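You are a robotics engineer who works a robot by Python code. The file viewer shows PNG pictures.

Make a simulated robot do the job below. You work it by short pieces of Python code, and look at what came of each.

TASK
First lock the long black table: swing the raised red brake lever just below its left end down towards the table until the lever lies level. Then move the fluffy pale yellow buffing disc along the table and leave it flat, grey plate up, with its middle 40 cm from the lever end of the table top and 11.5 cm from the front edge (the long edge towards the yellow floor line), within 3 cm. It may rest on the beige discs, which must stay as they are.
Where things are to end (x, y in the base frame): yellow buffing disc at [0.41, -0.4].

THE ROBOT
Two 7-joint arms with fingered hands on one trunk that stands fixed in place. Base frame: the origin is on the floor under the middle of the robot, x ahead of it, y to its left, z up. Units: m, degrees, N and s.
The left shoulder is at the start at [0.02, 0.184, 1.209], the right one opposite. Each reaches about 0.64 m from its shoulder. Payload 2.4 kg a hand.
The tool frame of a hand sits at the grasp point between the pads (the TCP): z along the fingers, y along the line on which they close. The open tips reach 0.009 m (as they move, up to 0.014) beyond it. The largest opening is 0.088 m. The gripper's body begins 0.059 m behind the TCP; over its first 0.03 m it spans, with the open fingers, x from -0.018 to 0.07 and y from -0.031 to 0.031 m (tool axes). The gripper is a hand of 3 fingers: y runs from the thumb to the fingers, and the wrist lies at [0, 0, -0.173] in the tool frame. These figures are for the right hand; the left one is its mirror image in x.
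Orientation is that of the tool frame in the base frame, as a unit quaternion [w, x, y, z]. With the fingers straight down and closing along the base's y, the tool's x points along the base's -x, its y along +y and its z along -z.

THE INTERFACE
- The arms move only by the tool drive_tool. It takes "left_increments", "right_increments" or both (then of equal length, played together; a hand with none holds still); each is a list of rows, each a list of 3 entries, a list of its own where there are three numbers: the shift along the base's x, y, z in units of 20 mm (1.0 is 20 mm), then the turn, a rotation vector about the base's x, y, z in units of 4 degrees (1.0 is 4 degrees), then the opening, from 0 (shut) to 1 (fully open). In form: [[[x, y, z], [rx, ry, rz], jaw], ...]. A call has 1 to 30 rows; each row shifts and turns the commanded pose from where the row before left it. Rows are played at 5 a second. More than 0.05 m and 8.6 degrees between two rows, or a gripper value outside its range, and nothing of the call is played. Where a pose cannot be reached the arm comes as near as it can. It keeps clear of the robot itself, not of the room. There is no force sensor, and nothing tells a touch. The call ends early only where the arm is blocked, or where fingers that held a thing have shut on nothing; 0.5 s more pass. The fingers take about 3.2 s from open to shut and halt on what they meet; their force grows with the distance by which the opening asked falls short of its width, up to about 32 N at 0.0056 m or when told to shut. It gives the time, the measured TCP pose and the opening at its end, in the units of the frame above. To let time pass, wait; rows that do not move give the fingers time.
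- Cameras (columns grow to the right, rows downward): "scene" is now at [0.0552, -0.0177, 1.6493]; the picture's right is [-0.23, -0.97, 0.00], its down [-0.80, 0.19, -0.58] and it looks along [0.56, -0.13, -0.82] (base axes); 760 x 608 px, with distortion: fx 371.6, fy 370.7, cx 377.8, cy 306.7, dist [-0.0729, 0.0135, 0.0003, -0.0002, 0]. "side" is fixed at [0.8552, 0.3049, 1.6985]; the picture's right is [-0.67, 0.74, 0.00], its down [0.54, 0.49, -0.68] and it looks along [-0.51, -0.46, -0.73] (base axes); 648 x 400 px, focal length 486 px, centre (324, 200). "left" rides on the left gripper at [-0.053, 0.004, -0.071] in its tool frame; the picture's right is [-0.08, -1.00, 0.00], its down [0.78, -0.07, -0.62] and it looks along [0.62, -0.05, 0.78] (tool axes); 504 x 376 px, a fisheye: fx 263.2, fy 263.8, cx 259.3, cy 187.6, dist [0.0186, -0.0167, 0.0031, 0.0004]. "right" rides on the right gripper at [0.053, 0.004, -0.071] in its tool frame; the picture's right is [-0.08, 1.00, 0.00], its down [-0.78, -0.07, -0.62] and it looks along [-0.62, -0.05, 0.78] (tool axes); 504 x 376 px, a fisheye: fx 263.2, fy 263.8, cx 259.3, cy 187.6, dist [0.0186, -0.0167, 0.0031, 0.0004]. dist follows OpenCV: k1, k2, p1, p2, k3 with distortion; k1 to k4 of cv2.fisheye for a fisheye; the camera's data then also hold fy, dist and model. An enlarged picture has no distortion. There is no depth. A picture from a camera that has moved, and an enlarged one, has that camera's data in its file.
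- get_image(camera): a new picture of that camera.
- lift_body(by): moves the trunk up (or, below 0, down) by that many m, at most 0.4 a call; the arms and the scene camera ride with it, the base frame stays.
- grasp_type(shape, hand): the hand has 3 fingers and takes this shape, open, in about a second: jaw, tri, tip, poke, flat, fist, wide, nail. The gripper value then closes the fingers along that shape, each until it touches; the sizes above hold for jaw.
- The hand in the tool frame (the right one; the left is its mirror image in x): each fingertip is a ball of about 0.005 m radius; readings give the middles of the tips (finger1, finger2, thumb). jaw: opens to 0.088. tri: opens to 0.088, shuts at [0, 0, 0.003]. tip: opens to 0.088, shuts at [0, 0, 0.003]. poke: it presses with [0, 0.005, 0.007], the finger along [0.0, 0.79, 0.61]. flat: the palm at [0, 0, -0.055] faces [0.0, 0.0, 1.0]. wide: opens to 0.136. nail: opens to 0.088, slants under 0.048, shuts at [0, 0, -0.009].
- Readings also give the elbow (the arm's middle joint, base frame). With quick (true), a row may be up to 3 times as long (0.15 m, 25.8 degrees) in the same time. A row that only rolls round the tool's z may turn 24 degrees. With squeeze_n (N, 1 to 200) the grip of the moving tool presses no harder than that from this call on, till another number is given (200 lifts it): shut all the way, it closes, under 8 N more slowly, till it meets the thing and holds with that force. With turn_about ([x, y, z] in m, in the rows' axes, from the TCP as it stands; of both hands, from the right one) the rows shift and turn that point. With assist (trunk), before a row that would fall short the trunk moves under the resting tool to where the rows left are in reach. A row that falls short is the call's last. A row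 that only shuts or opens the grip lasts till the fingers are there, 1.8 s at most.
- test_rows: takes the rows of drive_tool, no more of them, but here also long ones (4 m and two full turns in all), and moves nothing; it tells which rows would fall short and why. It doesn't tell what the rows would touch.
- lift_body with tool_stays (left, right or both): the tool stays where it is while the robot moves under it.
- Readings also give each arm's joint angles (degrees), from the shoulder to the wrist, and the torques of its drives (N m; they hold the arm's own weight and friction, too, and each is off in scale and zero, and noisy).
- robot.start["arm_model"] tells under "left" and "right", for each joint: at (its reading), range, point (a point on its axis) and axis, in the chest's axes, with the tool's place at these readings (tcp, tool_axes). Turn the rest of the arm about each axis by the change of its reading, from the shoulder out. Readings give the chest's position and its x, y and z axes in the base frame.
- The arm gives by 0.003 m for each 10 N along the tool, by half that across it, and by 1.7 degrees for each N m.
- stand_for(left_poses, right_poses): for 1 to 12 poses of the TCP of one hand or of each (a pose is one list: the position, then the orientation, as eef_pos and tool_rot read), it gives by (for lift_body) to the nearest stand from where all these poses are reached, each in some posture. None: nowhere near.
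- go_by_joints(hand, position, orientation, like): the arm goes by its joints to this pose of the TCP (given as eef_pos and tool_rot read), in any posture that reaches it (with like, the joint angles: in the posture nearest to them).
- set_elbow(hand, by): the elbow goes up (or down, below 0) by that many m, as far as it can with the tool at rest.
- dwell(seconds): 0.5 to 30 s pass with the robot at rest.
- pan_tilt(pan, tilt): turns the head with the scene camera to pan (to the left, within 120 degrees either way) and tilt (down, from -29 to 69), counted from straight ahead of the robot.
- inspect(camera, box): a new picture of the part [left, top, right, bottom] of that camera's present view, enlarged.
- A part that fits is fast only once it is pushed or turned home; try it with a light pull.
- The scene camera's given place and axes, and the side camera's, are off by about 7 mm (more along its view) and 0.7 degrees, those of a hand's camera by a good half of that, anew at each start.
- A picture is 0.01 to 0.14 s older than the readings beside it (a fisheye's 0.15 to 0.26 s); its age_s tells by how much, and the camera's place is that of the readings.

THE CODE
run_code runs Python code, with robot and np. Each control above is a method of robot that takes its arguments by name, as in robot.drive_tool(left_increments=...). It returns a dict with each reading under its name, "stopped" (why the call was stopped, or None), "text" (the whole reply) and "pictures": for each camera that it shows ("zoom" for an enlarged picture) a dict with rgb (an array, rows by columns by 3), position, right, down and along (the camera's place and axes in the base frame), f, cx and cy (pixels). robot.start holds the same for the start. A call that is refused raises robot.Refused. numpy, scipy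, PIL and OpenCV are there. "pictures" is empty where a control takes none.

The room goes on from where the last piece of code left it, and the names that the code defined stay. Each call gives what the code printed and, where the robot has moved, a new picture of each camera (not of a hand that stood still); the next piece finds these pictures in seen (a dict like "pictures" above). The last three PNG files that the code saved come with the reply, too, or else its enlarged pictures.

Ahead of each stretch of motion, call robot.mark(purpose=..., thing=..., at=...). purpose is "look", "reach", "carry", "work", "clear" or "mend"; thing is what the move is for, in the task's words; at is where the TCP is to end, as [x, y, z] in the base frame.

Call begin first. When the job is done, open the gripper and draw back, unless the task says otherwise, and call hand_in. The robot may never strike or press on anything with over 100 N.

Request:
begin()

```text
The code runs in /workdir/runs/start0.
time_s: 0.0
left_eef_pos: [0.3448, 0.1383, 1.2511]
left_tool_rot: [0.0, 0.0, 1.0, 0.0]
left_gripper_width: 0.0878
left_shape: jaw
left_fingertips: [[-0.0084, 0.049, 0.0031], [0.0082, 0.0495, 0.0032], [0.0, -0.05, 0.0033]]
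left_joint angles: [160.7, -6.7, 2.3, 77.0, 5.6, -83.4, 93.8]
left_joint torques: [4.73, 0.88, -0.54, -2.21, -0.02, 0.04, 0.08]
left_elbow: [0.1195, 0.1538, 1.422]
right_eef_pos: [0.3043, -0.1168, 1.2825]
right_tool_rot: [0.0, 0.0, 1.0, 0.001]
right_gripper_width: 0.0879
right_shape: jaw
right_fingertips: [[0.0081, 0.0484, 0.0036], [-0.0076, 0.0495, 0.0038], [0.0007, -0.0498, 0.0029]]
right_joint angles: [164.0, 11.5, 32.3, 82.0, -18.0, -90.0, -60.7]
right_joint torques: [4.02, -0.28, 1.39, -2.54, 0.06, 0.04, 0.02]
right_elbow: [0.1088, -0.2194, 1.4316]
trunk travel left (down, up): [-0.422, 0.408]
chest position: [0.0002, -0.0007, 1.2095]
chest axes: [[1.0, -0.0002, -0.0002], [0.0002, 1.0, 0.0], [0.0002, 0.0, 1.0]]
head pan, tilt: [-13.3, 54.8]
at 0 s; pictures: scene, right, left, side
```

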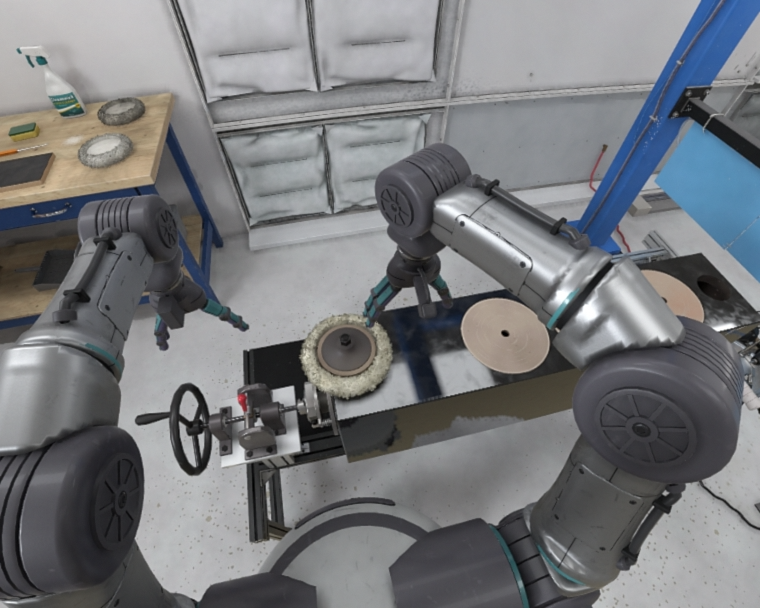

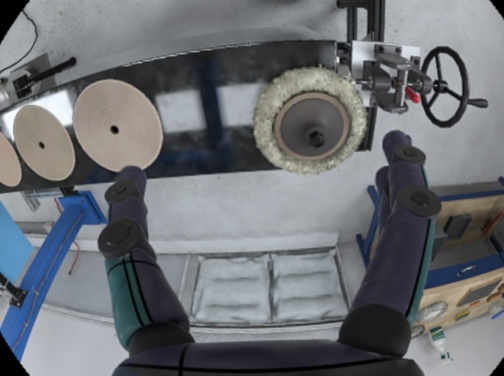

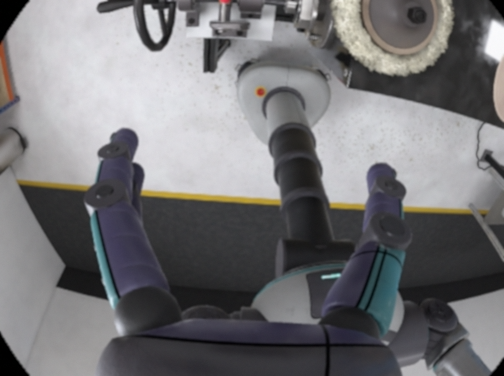

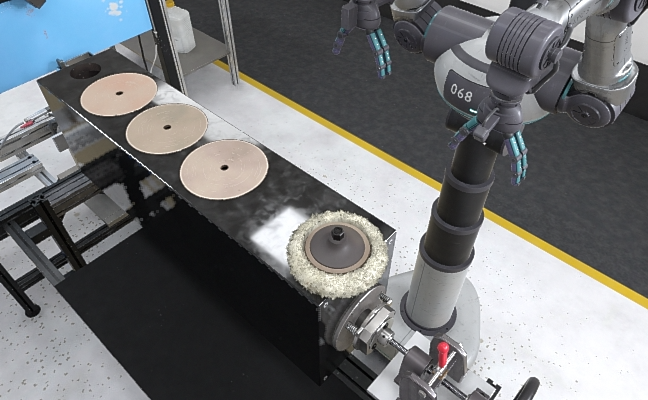

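```python
from PIL import Image
import cv2
print(robot.start.keys())
for k,v in robot.start['pictures'].items():
    print(k,{a:(b if a!='rgb' else b.shape) for a,b in v.items()})
print(robot.start['arm_model'])
Z={}
def zoom(cam,box,name):
    r=robot.inspect(camera=cam,box=box)
    p=r['pictures']['zoom']; Z[name]=p
    Image.fromarray(p['rgb']).save(name+'.png')
    print(name,{a:(b if a!='rgb' else b.shape) for a,b in p.items()})
    return p
zoom('scene',[190,350,350,490],'z1')
zoom('side',[350,290,510,400],'z2')
zoom('right',[335,25,455,135],'z3')
```

```text
dict_keys(['stopped', 'text', 'time_s', 'left_eef_pos', 'left_tool_rot', 'left_gripper_width', 'left_shape', 'left_fingertips', 'left_joint angles', 'left_joint torques', 'left_elbow', 'right_eef_pos', 'right_tool_rot', 'right_gripper_width', 'right_shape', 'right_fingertips', 'right_joint angles', 'right_joint torques', 'right_elbow', 'trunk travel left (down, up)', 'chest position', 'chest axes', 'head pan, tilt', 'pictures', 'arm_model'])
scene {'position': array([ 0.0552, -0.0177,  1.6493]), 'right': array([-0.2304, -0.9731,  0.    ]), 'down': array([-0.7955,  0.1883, -0.5759]), 'along': array([ 0.5604, -0.1327, -0.8175]), 'f': 371.6, 'cx': 377.8, 'cy': 306.7, 'fy': 370.7, 'dist': array([-0.0729,  0.0135,  0.0003, -0.0002,  0.    ]), 'model': 'radial', 'age_s': 0.084, 'rgb': (608, 760, 3)}
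right {'position': array([ 0.2501, -0.1135,  1.3537]), 'right': array([8.260e-02, 9.966e-01, 8.000e-04]), 'down': array([ 0.7808, -0.0652,  0.6214]), 'along': array([ 0.6193, -0.0507, -0.7835]), 'f': 263.2, 'cx': 259.3, 'cy': 187.6, 'fy': 263.8, 'dist': array([ 0.0186, -0.0167,  0.0031,  0.0004]), 'model': 'fisheye', 'age_s': 0.175, 'rgb': (376, 504, 3)}
left {'position': array([0.3974, 0.1419, 1.3223]), 'right': array([ 0.0833, -0.9965, -0.0014]), 'down': array([-0.7806, -0.0661,  0.6215]), 'along': array([-0.6195, -0.0508, -0.7834]), 'f': 263.2, 'cx': 259.3, 'cy': 187.6, 'fy': 263.8, 'dist': array([ 0.0186, -0.0167,  0.0031,  0.0004]), 'model': 'fisheye', 'age_s': 0.204, 'rgb': (376, 504, 3)}
side {'position': array([0.8552, 0.3049, 1.6985]), 'right': array([-0.6698,  0.7425,  0.    ]), 'down': array([ 0.5428,  0.4897, -0.6823]), 'along': array([-0.5066, -0.457 , -0.7311]), 'f': 486.1, 'cx': 324.0, 'cy': 200.0, 'age_s': 0.09, 'rgb': (400, 648, 3)}
{'left': {'at': [160.73, -6.74, 2.34, 77.03, 5.62, -83.38, 93.8], 'range': [[-66.0, 170.0], [-23.0, 147.0], [-147.0, 147.0], [2.0, 144.0], [-164.0, 164.0], [-115.0, 115.0], [-172.0, 172.0]], 'point': [[0.0197, 0.1232, 0.0002], [0.0197, 0.1843, 0.0002], [0.0432, 0.1759, 0.0675], [0.1227, 0.1552, 0.2157], [0.1956, 0.1478, 0.2335], [0.3444, 0.1379, 0.2162], [0.3444, 0.1379, 0.1612]], 'axis': [[0.0, -1.0, 0.0], [-0.9441, 0.0, 0.3297], [-0.3275, 0.1174, -0.9375], [0.0773, 0.9923, 0.0973], [-0.9912, 0.0659, 0.1151], [-0.0664, -0.9978, 0.0], [-0.0003, 0.0, 1.0]], 'slides': [False, False, False, False, False, False, False], 'tcp': [0.3445, 0.1379, 0.0431], 'tool_axes': [[-1.0, 0.0002, -0.0003], [0.0002, 1.0, 0.0], [0.0003, 0.0, -1.0]]}, 'right': {'at': [163.95, 11.51, 32.27, 82.05, -18.04, -89.99, -60.68], 'range': [[-66.0, 170.0], [-23.0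, 147.0], [-147.0, 147.0], [2.0, 144.0], [-164.0, 164.0], [-115.0, 115.0], [-172.0, 172.0]], 'point': [[0.0197, -0.1232, 0.0002], [0.0197, -0.1843, 0.0002], [0.0392, -0.1986, 0.0678], [0.1065, -0.2183, 0.2221], [0.1721, -0.1907, 0.247], [0.3029, -0.1171, 0.2471], [0.303, -0.1171, 0.1921]], 'axis': [[0.0, -1.0, 0.0], [0.9611, 0.0, -0.2762], [0.2706, -0.1995, 0.9418], [-0.4665, 0.8286, 0.3096], [0.8715, 0.4905, 0.0004], [0.4905, -0.8715, 0.0002], [0.0005, 0.0001, -1.0]], 'slides': [False, False, False, False, False, False, False], 'tcp': [0.303, -0.1171, 0.074], 'tool_axes': [[-1.0, -0.001, -0.0005], [-0.001, 1.0, 0.0001], [0.0005, 0.0001, -1.0]]}}
z1 {'position': array([ 0.0552, -0.0177,  1.6493]), 'right': array([-0.2304, -0.9731,  0.    ]), 'down': array([-0.7955,  0.1883, -0.5759]), 'along': array([ 0.5604, -0.1327, -0.8175]), 'f': 1535.3, 'cx': 839.3, 'cy': -179.5, 'age_s': 0.084, 'rgb': (607, 760, 3)}
z2 {'position': array([0.8552, 0.3049, 1.6985]), 'right': array([-0.6698,  0.7425,  0.    ]), 'down': array([ 0.5428,  0.4897, -0.6823]), 'along': array([-0.5066, -0.457 , -0.7311]), 'f': 1767.5, 'cx': -61.5, 'cy': -327.3, 'age_s': 0.09, 'rgb': (400, 648, 3)}
z3 {'position': array([ 0.2501, -0.1135,  1.3537]), 'right': array([8.260e-02, 9.966e-01, 8.000e-04]), 'down': array([ 0.7808, -0.0652,  0.6214]), 'along': array([ 0.6193, -0.0507, -0.7835]), 'f': 629.0, 'cx': -188.3, 'cy': 604.0, 'age_s': 0.175, 'rgb': (504, 504, 3)}
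at 0 s; pictures: z1.png, z2.png, z3.png
```

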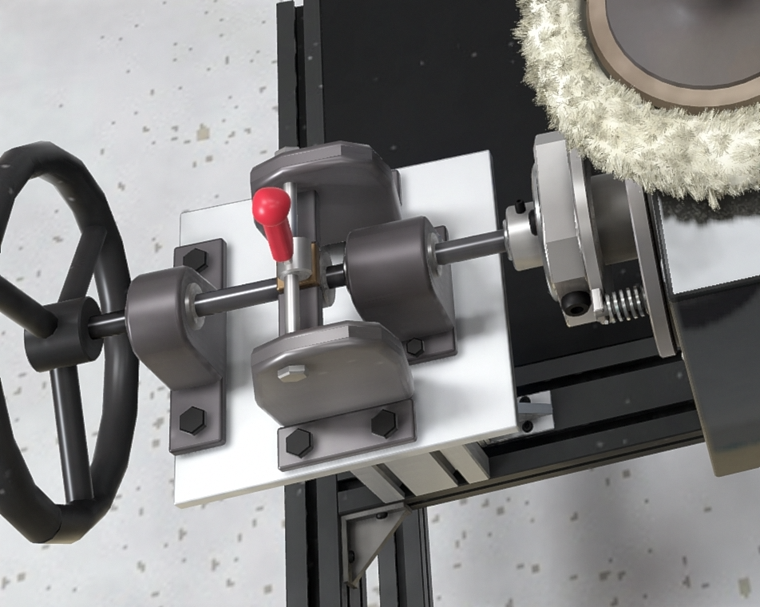

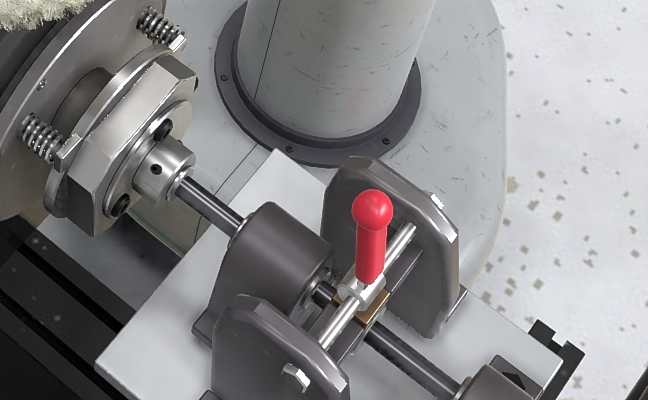

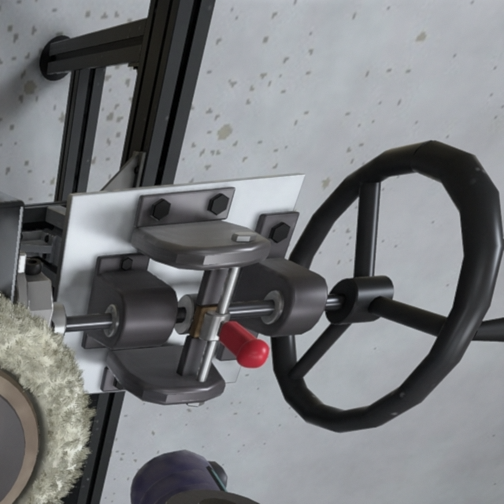

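```python
def ray(p,u,v):
    f=p['f']; fy=p.get('fy',f)
    K=np.array([[f,0,p['cx']],[0,fy,p['cy']],[0,0,1.]])
    pt=np.array([[[u,v]]],float)
    m=p.get('model')
    if m=='fisheye': xy=cv2.fisheye.undistortPoints(pt,K,np.array(p['dist']))[0,0]
    elif m=='radial': xy=cv2.undistortPoints(pt,K,np.array(p['dist']))[0,0]
    else: xy=np.array([(u-p['cx'])/f,(v-p['cy'])/fy])
    d=xy[0]*np.array(p['right'])+xy[1]*np.array(p['down'])+np.array(p['along'])
    return np.array(p['position']),d/np.linalg.norm(d)
def proj(p,X):
    X=np.array(X,float)-p['position']
    c=np.array([X@p['right'],X@p['down'],X@p['along']])
    f=p['f']; fy=p.get('fy',f)
    K=np.array([[f,0,p['cx']],[0,fy,p['cy']],[0,0,1.]])
    m=p.get('model')
    if m=='fisheye': return cv2.fisheye.projectPoints(c.reshape(1,1,3),np.zeros(3),np.zeros(3),K,np.array(p['dist']))[0].ravel()
    if m=='radial': return cv2.projectPoints(c.reshape(1,1,3),np.zeros(3),np.zeros(3),K,np.array(p['dist']))[0].ravel()
    return np.array([f*c[0]/c[2]+p['cx'],fy*c[1]/c[2]+p['cy']])
def tri(*obs):
    A=np.zeros((3,3));b=np.zeros(3);R=[]
    for p,u,v in obs:
        o,d=ray(p,u,v);M=np.eye(3)-np.outer(d,d);A+=M;b+=M@o;R.append((o,M))
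    X=np.linalg.solve(A,b)
    return X.round(4),[round(float(np.linalg.norm(M@(X-o))),4) for o,M in R]
def onz(p,u,v,z):
    o,d=ray(p,u,v);return (o+d*(z-o[2])/d[2]).round(4)
S=robot.start['pictures']
print('ball',tri((Z['z1'],271,205),(Z['z2'],372,209),(Z['z3'],254,353)))
print('hub',tri((Z['z1'],293,257),(Z['z2'],364,289),(Z['z3'],213,326)))
print('near bolt',tri((Z['z1'],291,374),(Z['z2'],437,203),(Z['z3'],241,237)))
print('far bolt',tri((Z['z1'],289,150),(Z['z2'],294,378),(Z['z3'],196,404)))
zoom('left',[180,0,280,60],'z4')
zoom('scene',[285,300,405,410],'z5')
zoom('side',[275,195,405,310],'z6')
```

```text
ball (array([0.4146, 0.1975, 0.8819]), [0.0051, 0.0025, 0.0033])
hub (array([0.4157, 0.2074, 0.8063]), [0.0052, 0.0018, 0.0048])
near bolt (array([0.3505, 0.2098, 0.8072]), [0.0056, 0.0023, 0.0065])
far bolt (array([0.4796, 0.2076, 0.8113]), [0.0049, 0.002, 0.0037])
z4 {'position': array([0.3974, 0.1419, 1.3223]), 'right': array([ 0.0833, -0.9965, -0.0014]), 'down': array([-0.7806, -0.0661,  0.6215]), 'along': array([-0.6195, -0.0508, -0.7834]), 'f': 1068.5, 'cx': 402.4, 'cy': 1006.7, 'age_s': 0.204, 'rgb': (504, 504, 3)}
z5 {'position': array([ 0.0552, -0.0177,  1.6493]), 'right': array([-0.2304, -0.9731,  0.    ]), 'down': array([-0.7955,  0.1883, -0.5759]), 'along': array([ 0.5604, -0.1327, -0.8175]), 'f': 2024.7, 'cx': 560.6, 'cy': 36.7, 'age_s': 0.084, 'rgb': (607, 760, 3)}
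z6 {'position': array([0.8552, 0.3049, 1.6985]), 'right': array([-0.6698,  0.7425,  0.    ]), 'down': array([ 0.5428,  0.4897, -0.6823]), 'along': array([-0.5066, -0.457 , -0.7311]), 'f': 1690.7, 'cx': 268.3, 'cy': 17.4, 'age_s': 0.09, 'rgb': (400, 648, 3)}
at 0 s; pictures: z4.png, z5.png, z6.png
```

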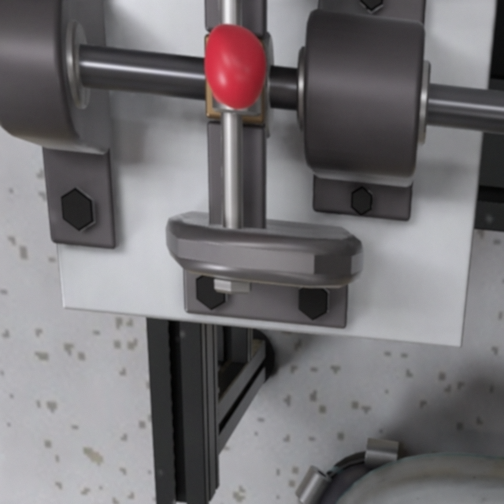

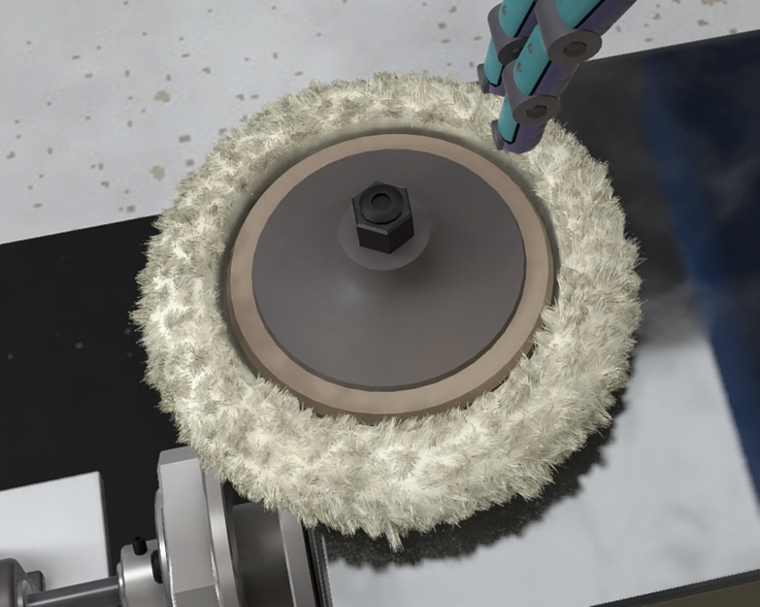

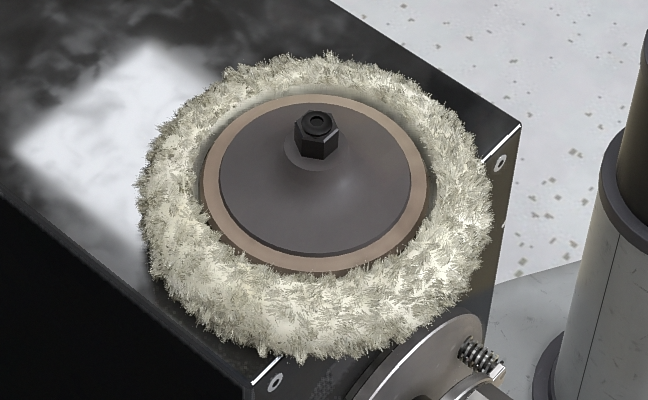

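```python
zoom('right',[245,55,375,185],'z7')
zoom('left',[320,0,470,100],'z8')
zoom('side',[20,40,290,230],'z9')
```

```text
z7 {'position': array([ 0.2501, -0.1135,  1.3537]), 'right': array([8.260e-02, 9.966e-01, 8.000e-04]), 'down': array([ 0.7808, -0.0652,  0.6214]), 'along': array([ 0.6193, -0.0507, -0.7835]), 'f': 869.9, 'cx': 53.3, 'cy': 512.3, 'age_s': 0.175, 'rgb': (504, 504, 3)}
z8 {'position': array([0.3974, 0.1419, 1.3223]), 'right': array([ 0.0833, -0.9965, -0.0014]), 'down': array([-0.7806, -0.0661,  0.6215]), 'along': array([-0.6195, -0.0508, -0.7834]), 'f': 454.6, 'cx': -110.9, 'cy': 604.4, 'age_s': 0.204, 'rgb': (504, 504, 3)}
z9 {'position': array([0.8552, 0.3049, 1.6985]), 'right': array([-0.6698,  0.7425,  0.    ]), 'down': array([ 0.5428,  0.4897, -0.6823]), 'along': array([-0.5066, -0.457 , -0.7311]), 'f': 1023.3, 'cx': 679.8, 'cy': 336.8, 'age_s': 0.09, 'rgb': (400, 648, 3)}
at 0 s; pictures: z7.png, z8.png, z9.png
```

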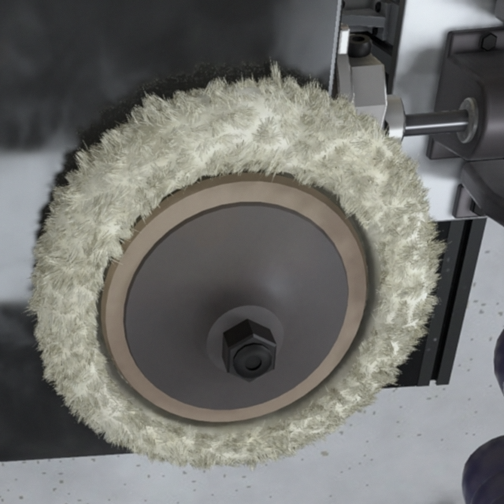

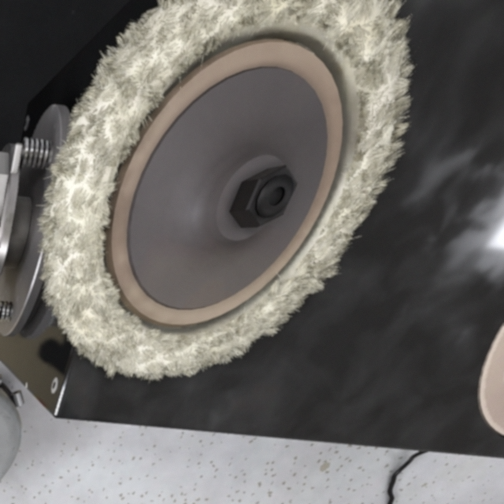

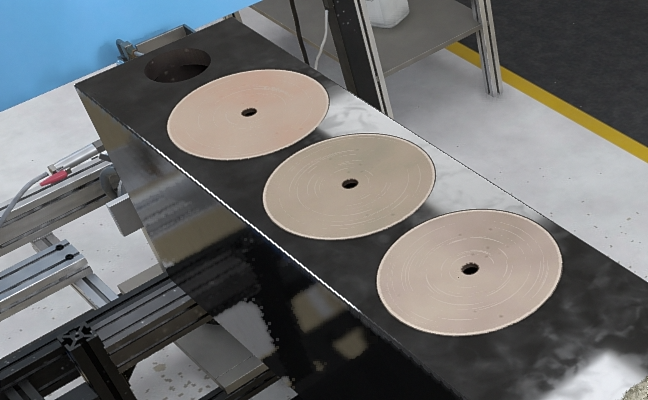

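```python
print('nut top',tri((Z['z5'],381,201),(Z['z6'],317,122),(Z['z7'],254,361),(Z['z8'],276,196)))
print('nut top hands',tri((Z['z7'],254,361),(Z['z8'],276,196)))
print('nut base',tri((Z['z5'],384,231),(Z['z6'],316,147),(Z['z7'],245,340),(Z['z8'],254,198)))
print('corner near',tri((Z['z6'],521,124),(Z['z8'],56,415),(S['scene'],337,421),(S['right'],336,41)))
print('corner far',tri((Z['z6'],250,386),(Z['z8'],29,104)))
print('beige1',tri((Z['z9'],470,269),(S['scene'],505,333),(S['right'],115,129)))
print('beige2',tri((Z['z9'],350,184),(S['right'],42,145)))
print('ball',tri((Z['z4'],236,60),(Z['z3'],254,353)))
print('ball',tri((Z['z4'],236,60),(Z['z3'],254,353),(Z['z1'],271,205),(Z['z2'],372,209)))
zoom('scene',[222,375,292,445],'z10')
zoom('side',[410,330,480,400],'z11')
zoom('right',[372,55,432,120],'z12')
```

```text
nut top (array([ 0.43  , -0.0429,  1.029 ]), [0.0046, 0.0028, 0.0031, 0.0014])
nut top hands (array([ 0.4322, -0.0433,  1.0278]), [0.0016, 0.0016])
nut base (array([ 0.4302, -0.0431,  1.0092]), [0.0057, 0.0024, 0.0034, 0.0011])
corner near (array([0.2993, 0.0011, 0.9439]), [0.0033, 0.0024, 0.0064, 0.003])
corner far (array([0.4924, 0.0155, 0.8819]), [0.0425, 0.0425])
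beige1 (array([ 0.4093, -0.397 ,  0.943 ]), [0.0036, 0.0059, 0.0032])
beige2 (array([ 0.4118, -0.6121,  0.9471]), [0.0011, 0.0011])
ball (array([0.4171, 0.1955, 0.8827]), [0.0002, 0.0002])
ball (array([0.4152, 0.197 , 0.882 ]), [0.0022, 0.0025, 0.0058, 0.0021])
z10 {'position': array([ 0.0552, -0.0177,  1.6493]), 'right': array([-0.2304, -0.9731,  0.    ]), 'down': array([-0.7955,  0.1883, -0.5759]), 'along': array([ 0.5604, -0.1327, -0.8175]), 'f': 3097.2, 'cx': 1403.3, 'cy': -574.6, 'age_s': 0.084, 'rgb': (607, 760, 3)}
z11 {'position': array([0.8552, 0.3049, 1.6985]), 'right': array([-0.6698,  0.7425,  0.    ]), 'down': array([ 0.5428,  0.4897, -0.6823]), 'along': array([-0.5066, -0.457 , -0.7311]), 'f': 2777.5, 'cx': -367.4, 'cy': -742.9, 'age_s': 0.09, 'rgb': (400, 648, 3)}
z12 {'position': array([ 0.2501, -0.1135,  1.3537]), 'right': array([8.260e-02, 9.966e-01, 8.000e-04]), 'down': array([ 0.7808, -0.0652,  0.6214]), 'along': array([ 0.6193, -0.0507, -0.7835]), 'f': 1300.3, 'cx': -605.9, 'cy': 858.1, 'age_s': 0.175, 'rgb': (504, 504, 3)}
at 0 s; pictures: z10.png, z11.png, z12.png
```

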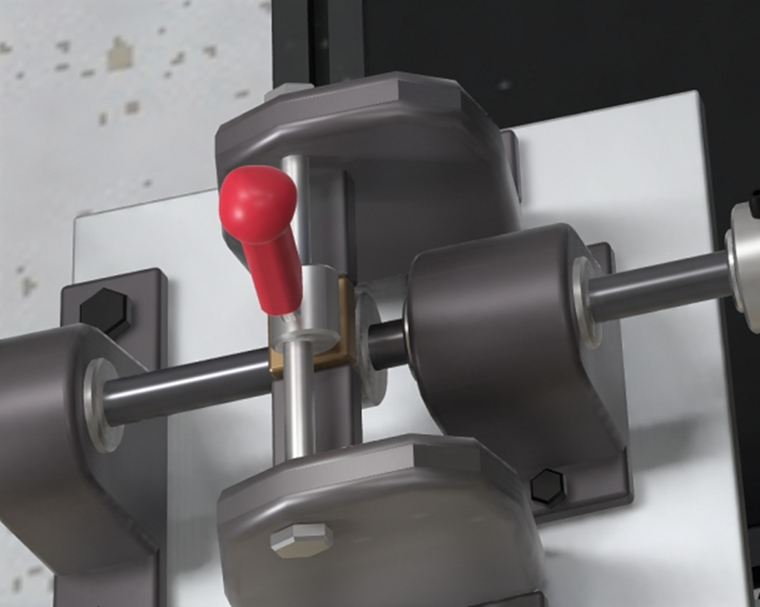

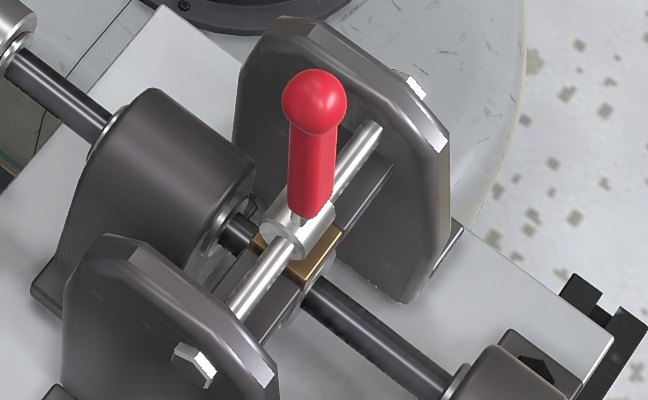

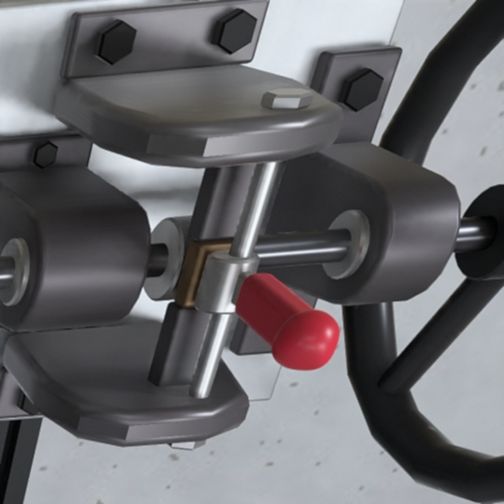

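```python
from scipy.optimize import least_squares
from scipy.spatial.transform import Rotation as Rot
camof={'z1':'scene','z2':'side','z3':'right','z4':'left','z5':'scene','z6':'side','z7':'right','z8':'left','z9':'side','z10':'scene','z11':'side','z12':'right'}
for k in S: Z[k]=S[k]; camof[k]=k
pts={
'ball':[('z10',258,203),('z11',314,102),('z12',306,340),('z4',236,66)],
'nbolt':[('z10',301,541),('z11',412,87),('z12',286,98),('z4',232,287)],
'fbolt':[('z11',194,365),('z10',288,93),('z12',187,442)],
'pinfar':[('z10',295,159),('z12',200,392)],
'plateNL':[('z1',174,503),('z11',613,340),('z3',306,174),('z4',62,307)],
'plateNR':[('z1',519,427),('z11',162,5),('z3',72,195),('z4',461,345)],
'plateFR':[('z10',697,91),('z2',96,360)],
'nut':[('z5',381,201),('z6',317,122),('z7',254,361),('z8',276,196)],
'corner':[('z6',521,124),('z8',56,415),('right',336,41)],
'b1':[('z9',470,269),('scene',505,333),('right',115,129)],
'b2':[('z9',350,184),('right',42,145)],
'hexA':[('z1',298,440),('z12',237,33),('z4',210,291)],
'hexB':[('z1',384,421),('z12',118,43),('z4',313,301)],
'hexC':[('z1',192,418),('z12',364,90),('z4',78,209)],
'hexD':[('z10',547,484),('z12',46,156),('z4',361,201)],
}
cams=['scene','side','right','left']
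def adj(p,c):
    q=dict(p);R=Rot.from_rotvec(c[3:]).as_matrix()
    q['position']=np.array(p['position'])+c[:3]
    for a in('right','down','along'): q[a]=R@np.array(p[a])
    return q
names=list(pts)
X0=np.array([tri(*[(Z[n],u,v) for n,u,v in pts[k]])[0] for k in names])
def res(x):
    C=x[:24].reshape(4,6);X=x[24:].reshape(-1,3);r=[]
    for i,c in enumerate(cams):
        s=1 if i<2 else .55
        r+=list(C[i,:3]/(0.005*s))+list(C[i,3:]/np.radians(.45*s))
    for k,P in zip(names,X):
        for n,u,v in pts[k]:
            o,d=ray(adj(Z[n],C[cams.index(camof[n])]),u,v)
            r+=list(np.cross(P-o,d)/0.0008)
    return np.array(r)
sol=least_squares(res,np.r_[np.zeros(24),X0.ravel()],loss='soft_l1',f_scale=2,x_scale=0.01)
C=dict(zip(cams,sol.x[:24].reshape(4,6)))
for c in cams: print(c,C[c][:3].round(4),np.degrees(C[c][3:]).round(2))
A={n:adj(Z[n],C[camof[n]]) for n in Z}
def T(*o): return tri(*[(A[n],u,v) for n,u,v in o])
for k in names: print(k,T(*pts[k]))
print('ball r',33/2777.5*np.linalg.norm(T(*pts['ball'])[0]-A['z11']['position']))
def onx(p,u,v,x):
    o,d=ray(p,u,v);return (o+d*(x-o[0])/d[0]).round(4)
def ony(p,u,v,x):
    o,d=ray(p,u,v);return (o+d*(x-o[1])/d[1]).round(4)
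print('shaft at bearing R',T(('z10',592,299),('z11',108,128),('z12',10,270),('z4',428,104)))
print('shaft at bearing L',T(('z10',108,403),('z11',452,390),('z12',347,243),('z4',82,66)))
print('cheek top corner',T(('z10',414,436),('z12',202,160)))
print('far corner',onz(A['z6'],250,386,0.944))
```

```text
scene [ 0.0026 -0.0017 -0.0015] [-0.31 -0.17  0.18]
side [ 0.0009  0.0002 -0.0016] [ 0.12 -0.1   0.01]
right [-0.0012 -0.0005 -0.0011] [0.06 0.11 0.06]
left [0.0001 0.0009 0.0021] [-0.06 -0.05 -0.13]
ball (array([0.4164, 0.1971, 0.8776]), [0.0002, 0.0002, 0.0003, 0.0003])
nbolt (array([0.3518, 0.2084, 0.8052]), [0.0001, 0.0015, 0.0012, 0.0002])
fbolt (array([0.4808, 0.208 , 0.807 ]), [0.0, 0.0001, 0.0001])
pinfar (array([0.4589, 0.206 , 0.8088]), [0.0002, 0.0002])
plateNL (array([0.3285, 0.3036, 0.7041]), [0.0002, 0.0009, 0.0007, 0.0004])
plateNR (array([0.3274, 0.1078, 0.7011]), [0.0007, 0.0003, 0.0007, 0.0005])
plateFR (array([0.504 , 0.1073, 0.703 ]), [0.0001, 0.0001])
nut (array([ 0.4315, -0.0439,  1.0267]), [0.0001, 0.0002, 0.0003, 0.0003])
corner (array([ 3.002e-01, -4.000e-04,  9.412e-01]), [0.0002, 0.0005, 0.0003])
b1 (array([ 0.4118, -0.399 ,  0.9401]), [0.0002, 0.0001, 0.0002])
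b2 (array([ 0.4119, -0.616 ,  0.9401]), [0.0003, 0.0003])
hexA (array([0.3425, 0.2291, 0.7206]), [0.0003, 0.0004, 0.0004])
hexB (array([0.3422, 0.1807, 0.7205]), [0.0001, 0.0001, 0.0002])
hexC (array([0.3682, 0.2879, 0.7221]), [0.0004, 0.0004, 0.0004])
hexD (array([0.3819, 0.1602, 0.721 ]), [0.0003, 0.0005, 0.0003])
ball r 0.011122524918376139
shaft at bearing R (array([0.4155, 0.1341, 0.7688]), [0.0002, 0.0002, 0.0004, 0.0004])
shaft at bearing L (array([0.4155, 0.2707, 0.7701]), [0.0007, 0.0013, 0.0005, 0.0011])
cheek top corner (array([0.3674, 0.1741, 0.821 ]), [0.0, 0.0])
far corner [5.32e-01 5.00e-04 9.44e-01]
at 0 s; pictures: none, as the robot has not moved
```

```python
def zoomA(cam,box,name):
    r=robot.inspect(camera=cam,box=box)
    p=r['pictures']['zoom']; Z[name]=p; camof[name]=cam; A[name]=adj(p,C[cam])
    Image.fromarray(p['rgb']).save(name+'.png')
zoomA('scene',[330,325,362,357],'n1')
zoomA('right',[300,122,334,156],'n2')
zoomA('side',[322,218,354,250],'n3')
for n in('n1','n2','n3'): print(Z[n]['f'],proj(A[n],[0.4315,-0.0439,1.0267]))
```

```text
5268.5 [363.77305957 241.81943245]
1880.2 [259.00820553 282.61670297]
6075.9 [325.68736776 151.26451497]
at 0 s; pictures: n1.png, n2.png, n3.png
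```

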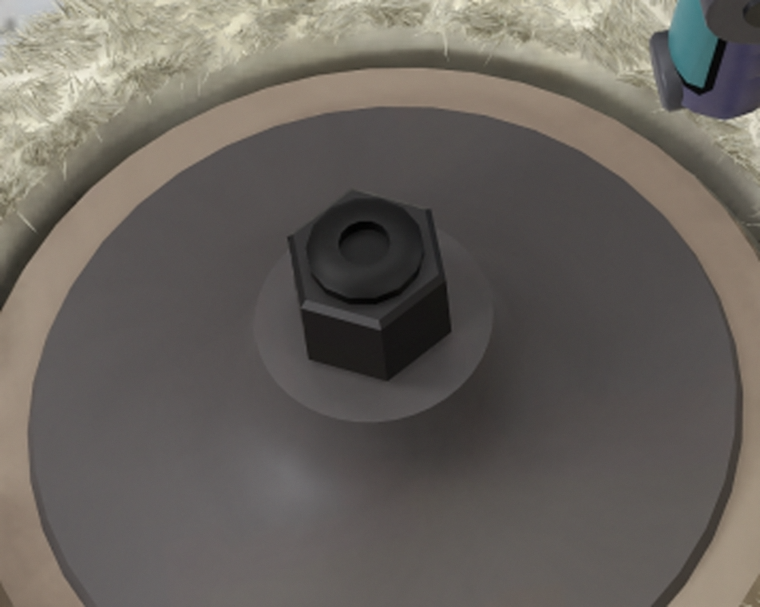

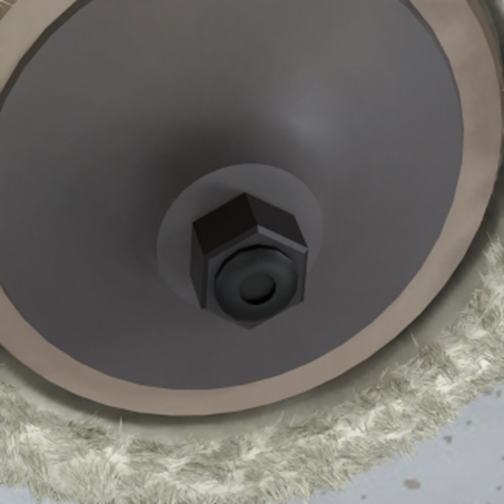

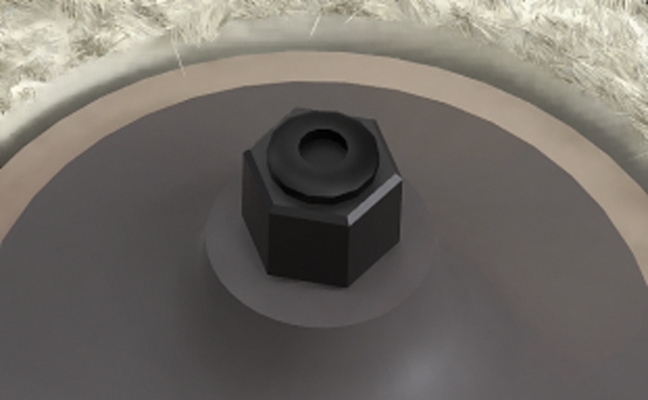

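```python
print('top corner',T(('n1',382,329),('n2',257,226)))
print('bot corner',T(('n1',388,379),('n2',246,193)))
for uv in[(382,329),(301,311),(288,238),(352,190),(431,210),(446,280)]: print(onz(A['n1'],*uv,1.0222))
for uv in[(348,226),(402,180),(269,215),(243,156)]: print(onz(A['n3'],*uv,1.0222))
for uv in[(255,325),(493,310)]: print('boss',onz(A['n1'],*uv,1.006))
for uv in[(138,310),(640,290),(395,540),(385,75)]: print('fluff',onz(A['z5'],*uv,0.965))
R0=Rot.from_quat([0,1,0,0])
def q(R): x=R.as_quat(); return [float(x[3]),*map(float,x[:3])]
def Rq(w): return Rot.from_quat([w[1],w[2],w[3],w[0]])
piv=np.array([0.416,0.2078,0.8065]); rb=0.072
def lever_pose(phi,th,back=0):
    R=Rot.from_euler('x',-th,degrees=True)*R0
    b=piv+rb*np.array([0,-np.sin(np.radians(phi)),np.cos(np.radians(phi))])
    return b-R.apply([0,0.0024,0.0166+back]),R
LP=[lever_pose(9,55,0.03),lever_pose(9,55),lever_pose(45,35),lever_pose(92,10)]
for p,R in LP: print(p.round(4),R.apply([0,0,1]).round(2))
RP=[[0.4315,-0.044,1.015],[0.4315,-0.044,1.07],[0.413,-0.40,1.06],[0.413,-0.40,1.015],[0.40,-0.38,1.10]]
print(robot.stand_for(left_poses=[[*map(float,p),*q(R)] for p,R in LP],right_poses=[p+q(R0) for p in RP])['text'])
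print(robot.stand_for(left_poses=[[*map(float,p),*q(R)] for p,R in LP])['text'])
print(robot.stand_for(right_poses=[p+q(R0) for p in RP])['text'])
```

```text
top corner (array([ 0.4216, -0.044 ,  1.021 ]), [0.0007, 0.0007])
bot corner (array([ 0.4209, -0.0439,  1.0081]), [0.0006, 0.0006])
[ 0.4201 -0.0441  1.0222]
[ 0.4253 -0.0338  1.0222]
[ 0.4371 -0.034   1.0222]
[ 0.4428 -0.044   1.0222]
[ 0.4371 -0.054   1.0222]
[ 0.4257 -0.054   1.0222]
[ 0.4369 -0.0349  1.0222]
[ 0.4254 -0.0347  1.0222]
[ 0.4429 -0.0445  1.0222]
[ 0.4373 -0.0544  1.0222]
boss [ 0.4341 -0.0275  1.006 ]
boss [ 0.429  -0.0604  1.006 ]
fluff [0.4421 0.0513 0.965 ]
fluff [ 0.4078 -0.1353  0.965 ]
fluff [ 0.3313 -0.0267  0.965 ]
fluff [ 0.5269 -0.0585  0.965 ]
[0.416  0.2333 0.9063] [ 0.   -0.82 -0.57]
[0.416  0.2088 0.8891] [ 0.   -0.82 -0.57]
[0.416  0.1644 0.8724] [ 0.   -0.57 -0.82]
[0.416  0.1364 0.8208] [ 0.   -0.17 -0.98]
by: None
by: -0.2
by: None
at 0 s; pictures: scene, side
```

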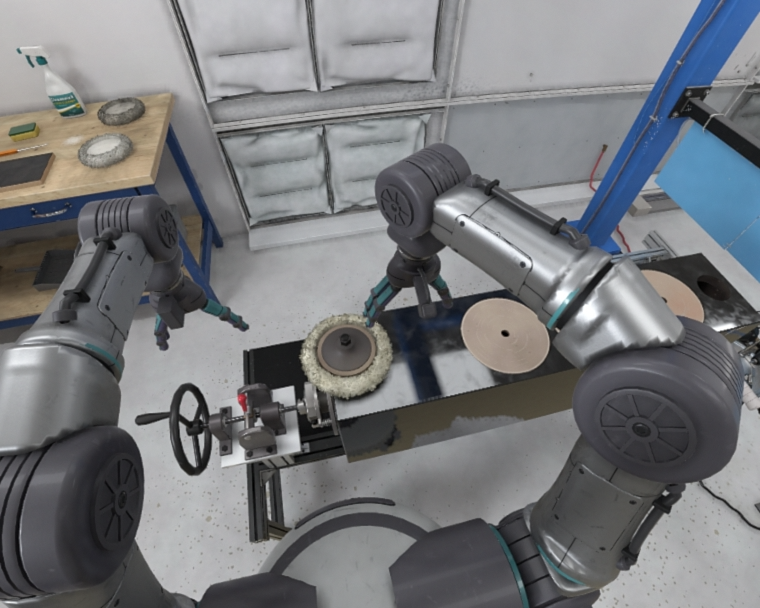

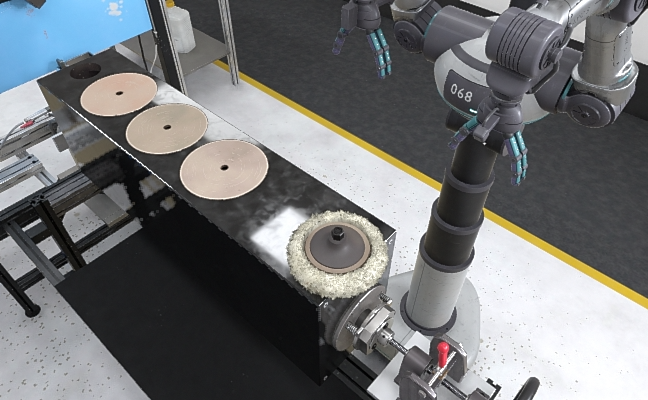

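```python
AM=robot.start['arm_model']
def fk(h,j,chest=np.array([0,0,1.2095])):
    m=AM[h];R=np.eye(3);t=np.zeros(3);P=[]
    for i in range(7):
        p=np.array(m['point'][i]);a=np.array(m['axis'][i])
        P.append(R@p+t+chest)
        Ri=Rot.from_rotvec(a/np.linalg.norm(a)*np.radians(j[i]-m['at'][i])).as_matrix()
        t=t+R@(p-Ri@p);R=R@Ri
    return R@np.array(m['tcp'])+t+chest,Rot.from_matrix(R@np.array(m['tool_axes']).T),P
for e in(2,10,20,30,40,50):
    j=list(AM['left']['at']);j[3]=e;P=fk('left',j)[2];print(e,np.linalg.norm(P[5]-P[1]).round(4))
def Rr(tilt,yaw): return Rot.from_euler('z',yaw,degrees=True)*Rot.from_euler('y',-tilt,degrees=True)*R0
for tilt in(8,12,16,20):
    RPs=[([0.4315,-0.044,1.018],0),([0.4315,-0.044,1.07],0),([0.413,-0.40,1.06],-20),([0.413,-0.40,1.018],-20)]
    print(tilt,Rr(tilt,0).apply([0,0,1]).round(2),robot.stand_for(right_poses=[p+q(Rr(tilt,y)) for p,y in RPs])['text'],
      [[round(float(np.linalg.norm(np.array(p)-Rr(tilt,y).apply([0,0,.173])-[.02,-.184,1.2095+dz])),3) for p,y in RPs] for dz in(0,-0.1)])
def lever_pose(phi,th,back=0,tilt=0):
    R=Rot.from_euler('x',-th,degrees=True)*Rot.from_euler('y',-tilt,degrees=True)*R0
    b=piv+rb*np.array([0,-np.sin(np.radians(phi)),np.cos(np.radians(phi))])
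    return b-R.apply([0,0.0024,0.0166+back]),R
for tilt in(0,10,15,20,25):
    LP=[lever_pose(9,50,0.03,tilt),lever_pose(9,50,0,tilt),lever_pose(45,32,0,tilt),lever_pose(92,8,0,tilt)]
    print(tilt,robot.stand_for(left_poses=[[*map(float,p),*q(R)] for p,R in LP])['text'],[[round(float(np.linalg.norm(p-R.apply([0,0,.173])-[.02,.184,1.2095+dz])),3) for p,R in LP] for dz in(0,-0.1)])
```

```text
2 0.4609
10 0.4628
20 0.4621
30 0.4579
40 0.4502
50 0.4391
8 [ 0.14  0.   -0.99] by: 0.0 [[0.412, 0.413, 0.425, 0.425], [0.42, 0.433, 0.442, 0.432]]
12 [ 0.21  0.   -0.98] by: 0.0 [[0.401, 0.402, 0.413, 0.414], [0.408, 0.421, 0.43, 0.42]]
16 [ 0.28  0.   -0.96] by: 0.0 [[0.391, 0.391, 0.402, 0.402], [0.397, 0.41, 0.418, 0.408]]
20 [ 0.34  0.   -0.94] by: 0.0 [[0.38, 0.38, 0.39, 0.391], [0.386, 0.399, 0.406, 0.396]]
0 by: -0.2 [[0.474, 0.474, 0.445, 0.452], [0.444, 0.439, 0.412, 0.414]]
10 by: -0.2 [[0.442, 0.447, 0.417, 0.425], [0.409, 0.409, 0.381, 0.383]]
15 by: -0.2 [[0.427, 0.434, 0.404, 0.414], [0.392, 0.395, 0.366, 0.369]]
20 by: -0.2 [[0.413, 0.422, 0.392, 0.403], [0.376, 0.38, 0.352, 0.356]]
25 by: -0.1 [[0.399, 0.41, 0.382, 0.395], [0.359, 0.367, 0.339, 0.345]]
at 0 s; pictures: scene, side
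```

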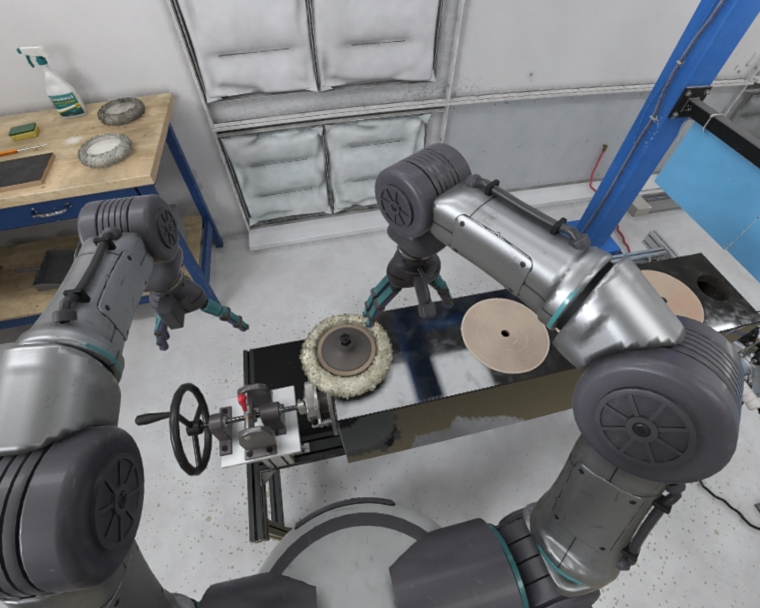

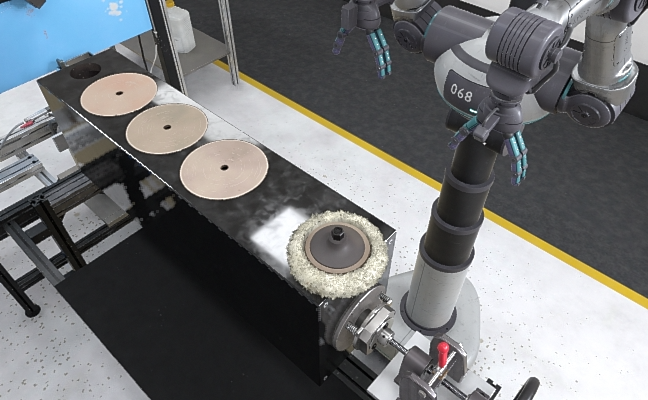

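```python
def rows_from(p0,R0_,poses,jaw):
    rows=[];p=np.array(p0,float);R=R0_
    for i,(pn,Rn) in enumerate(poses):
        j=jaw[i] if hasattr(jaw,'__len__') else jaw
        rows.append([list(map(float,(np.array(pn)-p)/0.02)),list(map(float,np.degrees((Rn*R.inv()).as_rotvec())/4)),float(j)])
        p=np.array(pn,float);R=Rn
    return rows
st=robot.start
for dz,tilt in((0,15),(0,20),(0.1,0),(0.1,10),(0.1,15)):
    LP=[lever_pose(9,50,0.04,tilt),lever_pose(9,50,0,tilt),lever_pose(45,32,0,tilt),lever_pose(92,8,0,tilt),lever_pose(92,8,0.12,tilt)]
    LP=[(p+[0,0,dz],R) for p,R in LP]
    print(dz,tilt,robot.test_rows(left_increments=rows_from(st['left_eef_pos'],Rq(st['left_tool_rot']),LP,0))['text'])
for dz,tilt in((0,8),(0.1,10),(0.1,12)):
    RPs=[([0.425,-0.044,1.06],0),([0.4315,-0.044,1.018],0),([0.4315,-0.044,1.06],0),([0.413,-0.40,1.06],-15),([0.413,-0.40,1.018],-15),([0.39,-0.39,1.11],-15)]
    print(dz,tilt,robot.test_rows(right_increments=rows_from(st['right_eef_pos'],Rq(st['right_tool_rot']),[(np.array(p)+[0,0,dz],Rr(tilt,y)) for p,y in RPs],0))['text'])
zoomA('side',[320,0,410,90],'h1')
zoomA('side',[440,85,545,195],'h2')
```

```text
0 15 every row is in reach
left fingertips at the last pose, as now bent (base frame): [[0.389, 0.2, 0.928], [0.374, 0.199, 0.924], [0.381, 0.101, 0.94]]
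0 20 every row is in reach
left fingertips at the last pose, as now bent (base frame): [[0.378, 0.199, 0.925], [0.363, 0.199, 0.92], [0.37, 0.101, 0.936]]
0.1 0 every row is in reach
left fingertips at the last pose, as now bent (base frame): [[0.424, 0.2, 1.031], [0.408, 0.2, 1.031], [0.416, 0.102, 1.044]]
0.1 10 every row is in reach
left fingertips at the last pose, as now bent (base frame): [[0.401, 0.2, 1.03], [0.385, 0.2, 1.027], [0.393, 0.102, 1.043]]
0.1 15 every row is in reach
left fingertips at the last pose, as now bent (base frame): [[0.389, 0.2, 1.028], [0.374, 0.199, 1.024], [0.381, 0.101, 1.04]]
0 8 every row is in reach
right fingertips at the last pose, as now bent (base frame): [[0.395, -0.341, 1.105], [0.41, -0.345, 1.107], [0.376, -0.439, 1.107]]
0.1 10 every row is in reach
right fingertips at the last pose, as now bent (base frame): [[0.395, -0.341, 1.205], [0.41, -0.345, 1.208], [0.377, -0.439, 1.207]]
0.1 12 every row is in reach
right fingertips at the last pose, as now bent (base frame): [[0.395, -0.341, 1.205], [0.41, -0.345, 1.208], [0.377, -0.439, 1.208]]
at 0 s; pictures: scene, side, h1.png, h2.png
```

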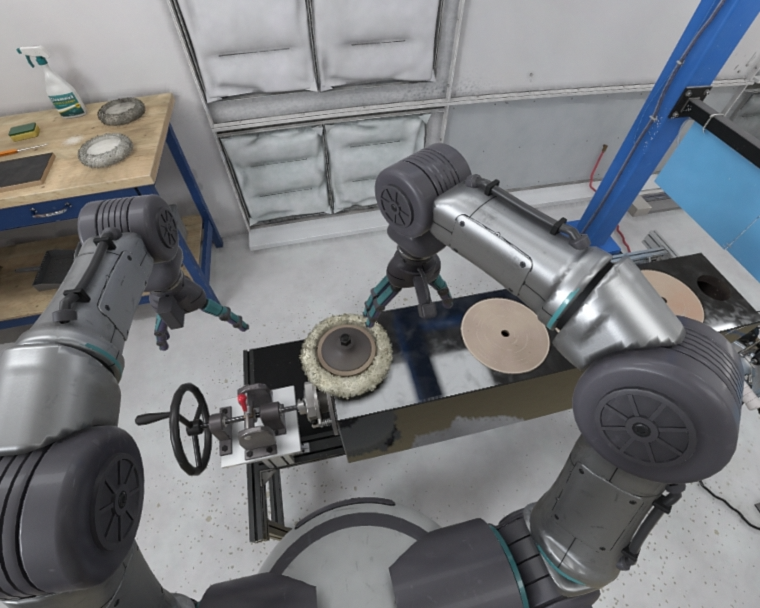

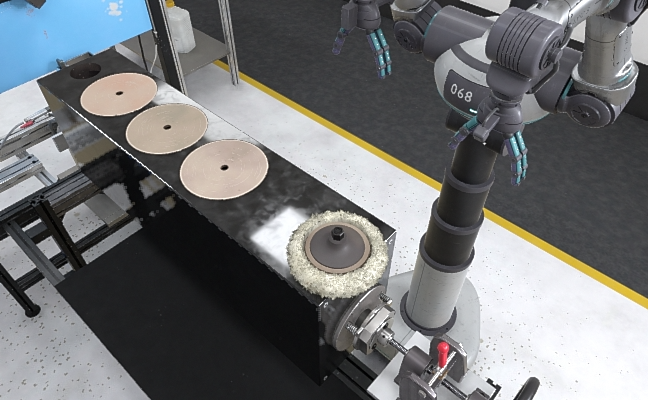

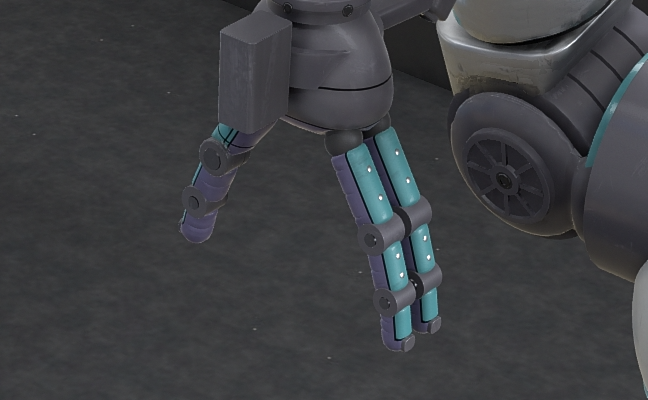

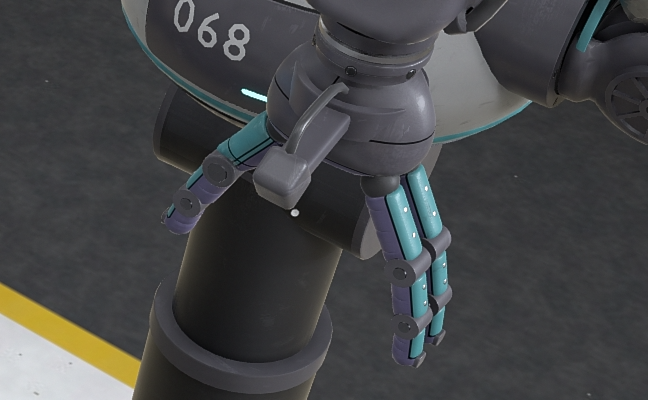

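```python
print('wheel top',T(('z1',85,215),('side',531,381)))
from scipy.spatial.transform import Slerp
def ease(n): t=np.arange(1,n+1)/n; return 0.5-0.5*np.cos(np.pi*t)
def bez(P,s):
    P=[np.array(p,float) for p in P]
    while len(P)>1: P=[(1-s)*a+s*b for a,b in zip(P,P[1:])]
    return P[0]
def path(P,Ra,Rb,n,rs=1.0):
    sl=Slerp([0,1],Rot.concatenate([Ra,Rb]))
    return [(bez(P,s),sl(min(1,s/rs))) for s in ease(n)]
def show(r,h):
    print(r['stopped'],r['time_s'],r['chest position'])
    for k in('eef_pos','tool_rot','gripper_width','fingertips','joint angles','joint torques','elbow'): print(' ',k,np.array(r[h+'_'+k]).tolist())
TILT=8
pp,Rp=lever_pose(9,55,0.02,TILT)
robot.mark(purpose='reach',thing='red brake lever',at=list(map(float,pp.round(4))))
st=robot.lift_body(by=-0.08); show(st,'left')
p0=np.array(st['left_eef_pos']);Ra=Rq(st['left_tool_rot'])
P=path([p0,pp-Rp.apply([0,0,0.05])+[0,0,0.03],pp],Ra,Rp,16)
rows=rows_from(p0,Ra,P,np.clip(1-np.arange(1,17)/14,0,1))
t=robot.test_rows(left_increments=rows)['text'];print(t)
if t.startswith('every'):
    st=robot.drive_tool(left_increments=rows); show(st,'left'); print(pp,q(Rp))
```

```text
wheel top (array([0.4066, 0.3086, 0.9185]), [0.033, 0.033])
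None 1.5 [-0.0, -0.0006, 1.1289]
  eef_pos [0.3443, 0.1384, 1.1726]
  tool_rot [0.0, 0.0, 1.0, 0.0]
  gripper_width 0.0878
  fingertips [[-0.0084, 0.049, 0.0031], [0.0082, 0.0495, 0.0032], [0.0, -0.05, 0.0033]]
  joint angles [160.7, -6.7, 2.2, 76.8, 5.6, -83.5, 93.7]
  joint torques [4.28, 0.75, -0.47, -1.98, -0.02, 0.09, 0.07]
  elbow [0.1238, 0.1519, 1.3466]
every row is in reach
left fingertips at the last pose, as now bent (base frame): [[0.42, 0.251, 0.859], [0.404, 0.249, 0.857], [0.412, 0.193, 0.939]]
None 5.2 [0.0001, -0.0005, 1.1288]
  eef_pos [0.4133, 0.2248, 0.8993]
  tool_rot [0.063, -0.031, 0.886, -0.459]
  gripper_width 0.0001
  fingertips [[-0.0083, 0.0031, 0.0036], [0.0082, 0.0032, 0.0041], [0.0003, -0.0025, 0.002]]
  joint angles [97.7, 38.7, 23.0, 56.2, 25.2, -65.9, 48.4]
  joint torques [7.15, -0.6, 0.81, -1.2, 0.14, -0.07, 0.1]
  elbow [0.2139, 0.3266, 1.1327]
[0.41090626 0.22484933 0.90036812] [0.06187474789535133, -0.03220995501551591, 0.8848501193696081, -0.4606238168205975]
at 5 s; pictures: scene, right, left, side
```

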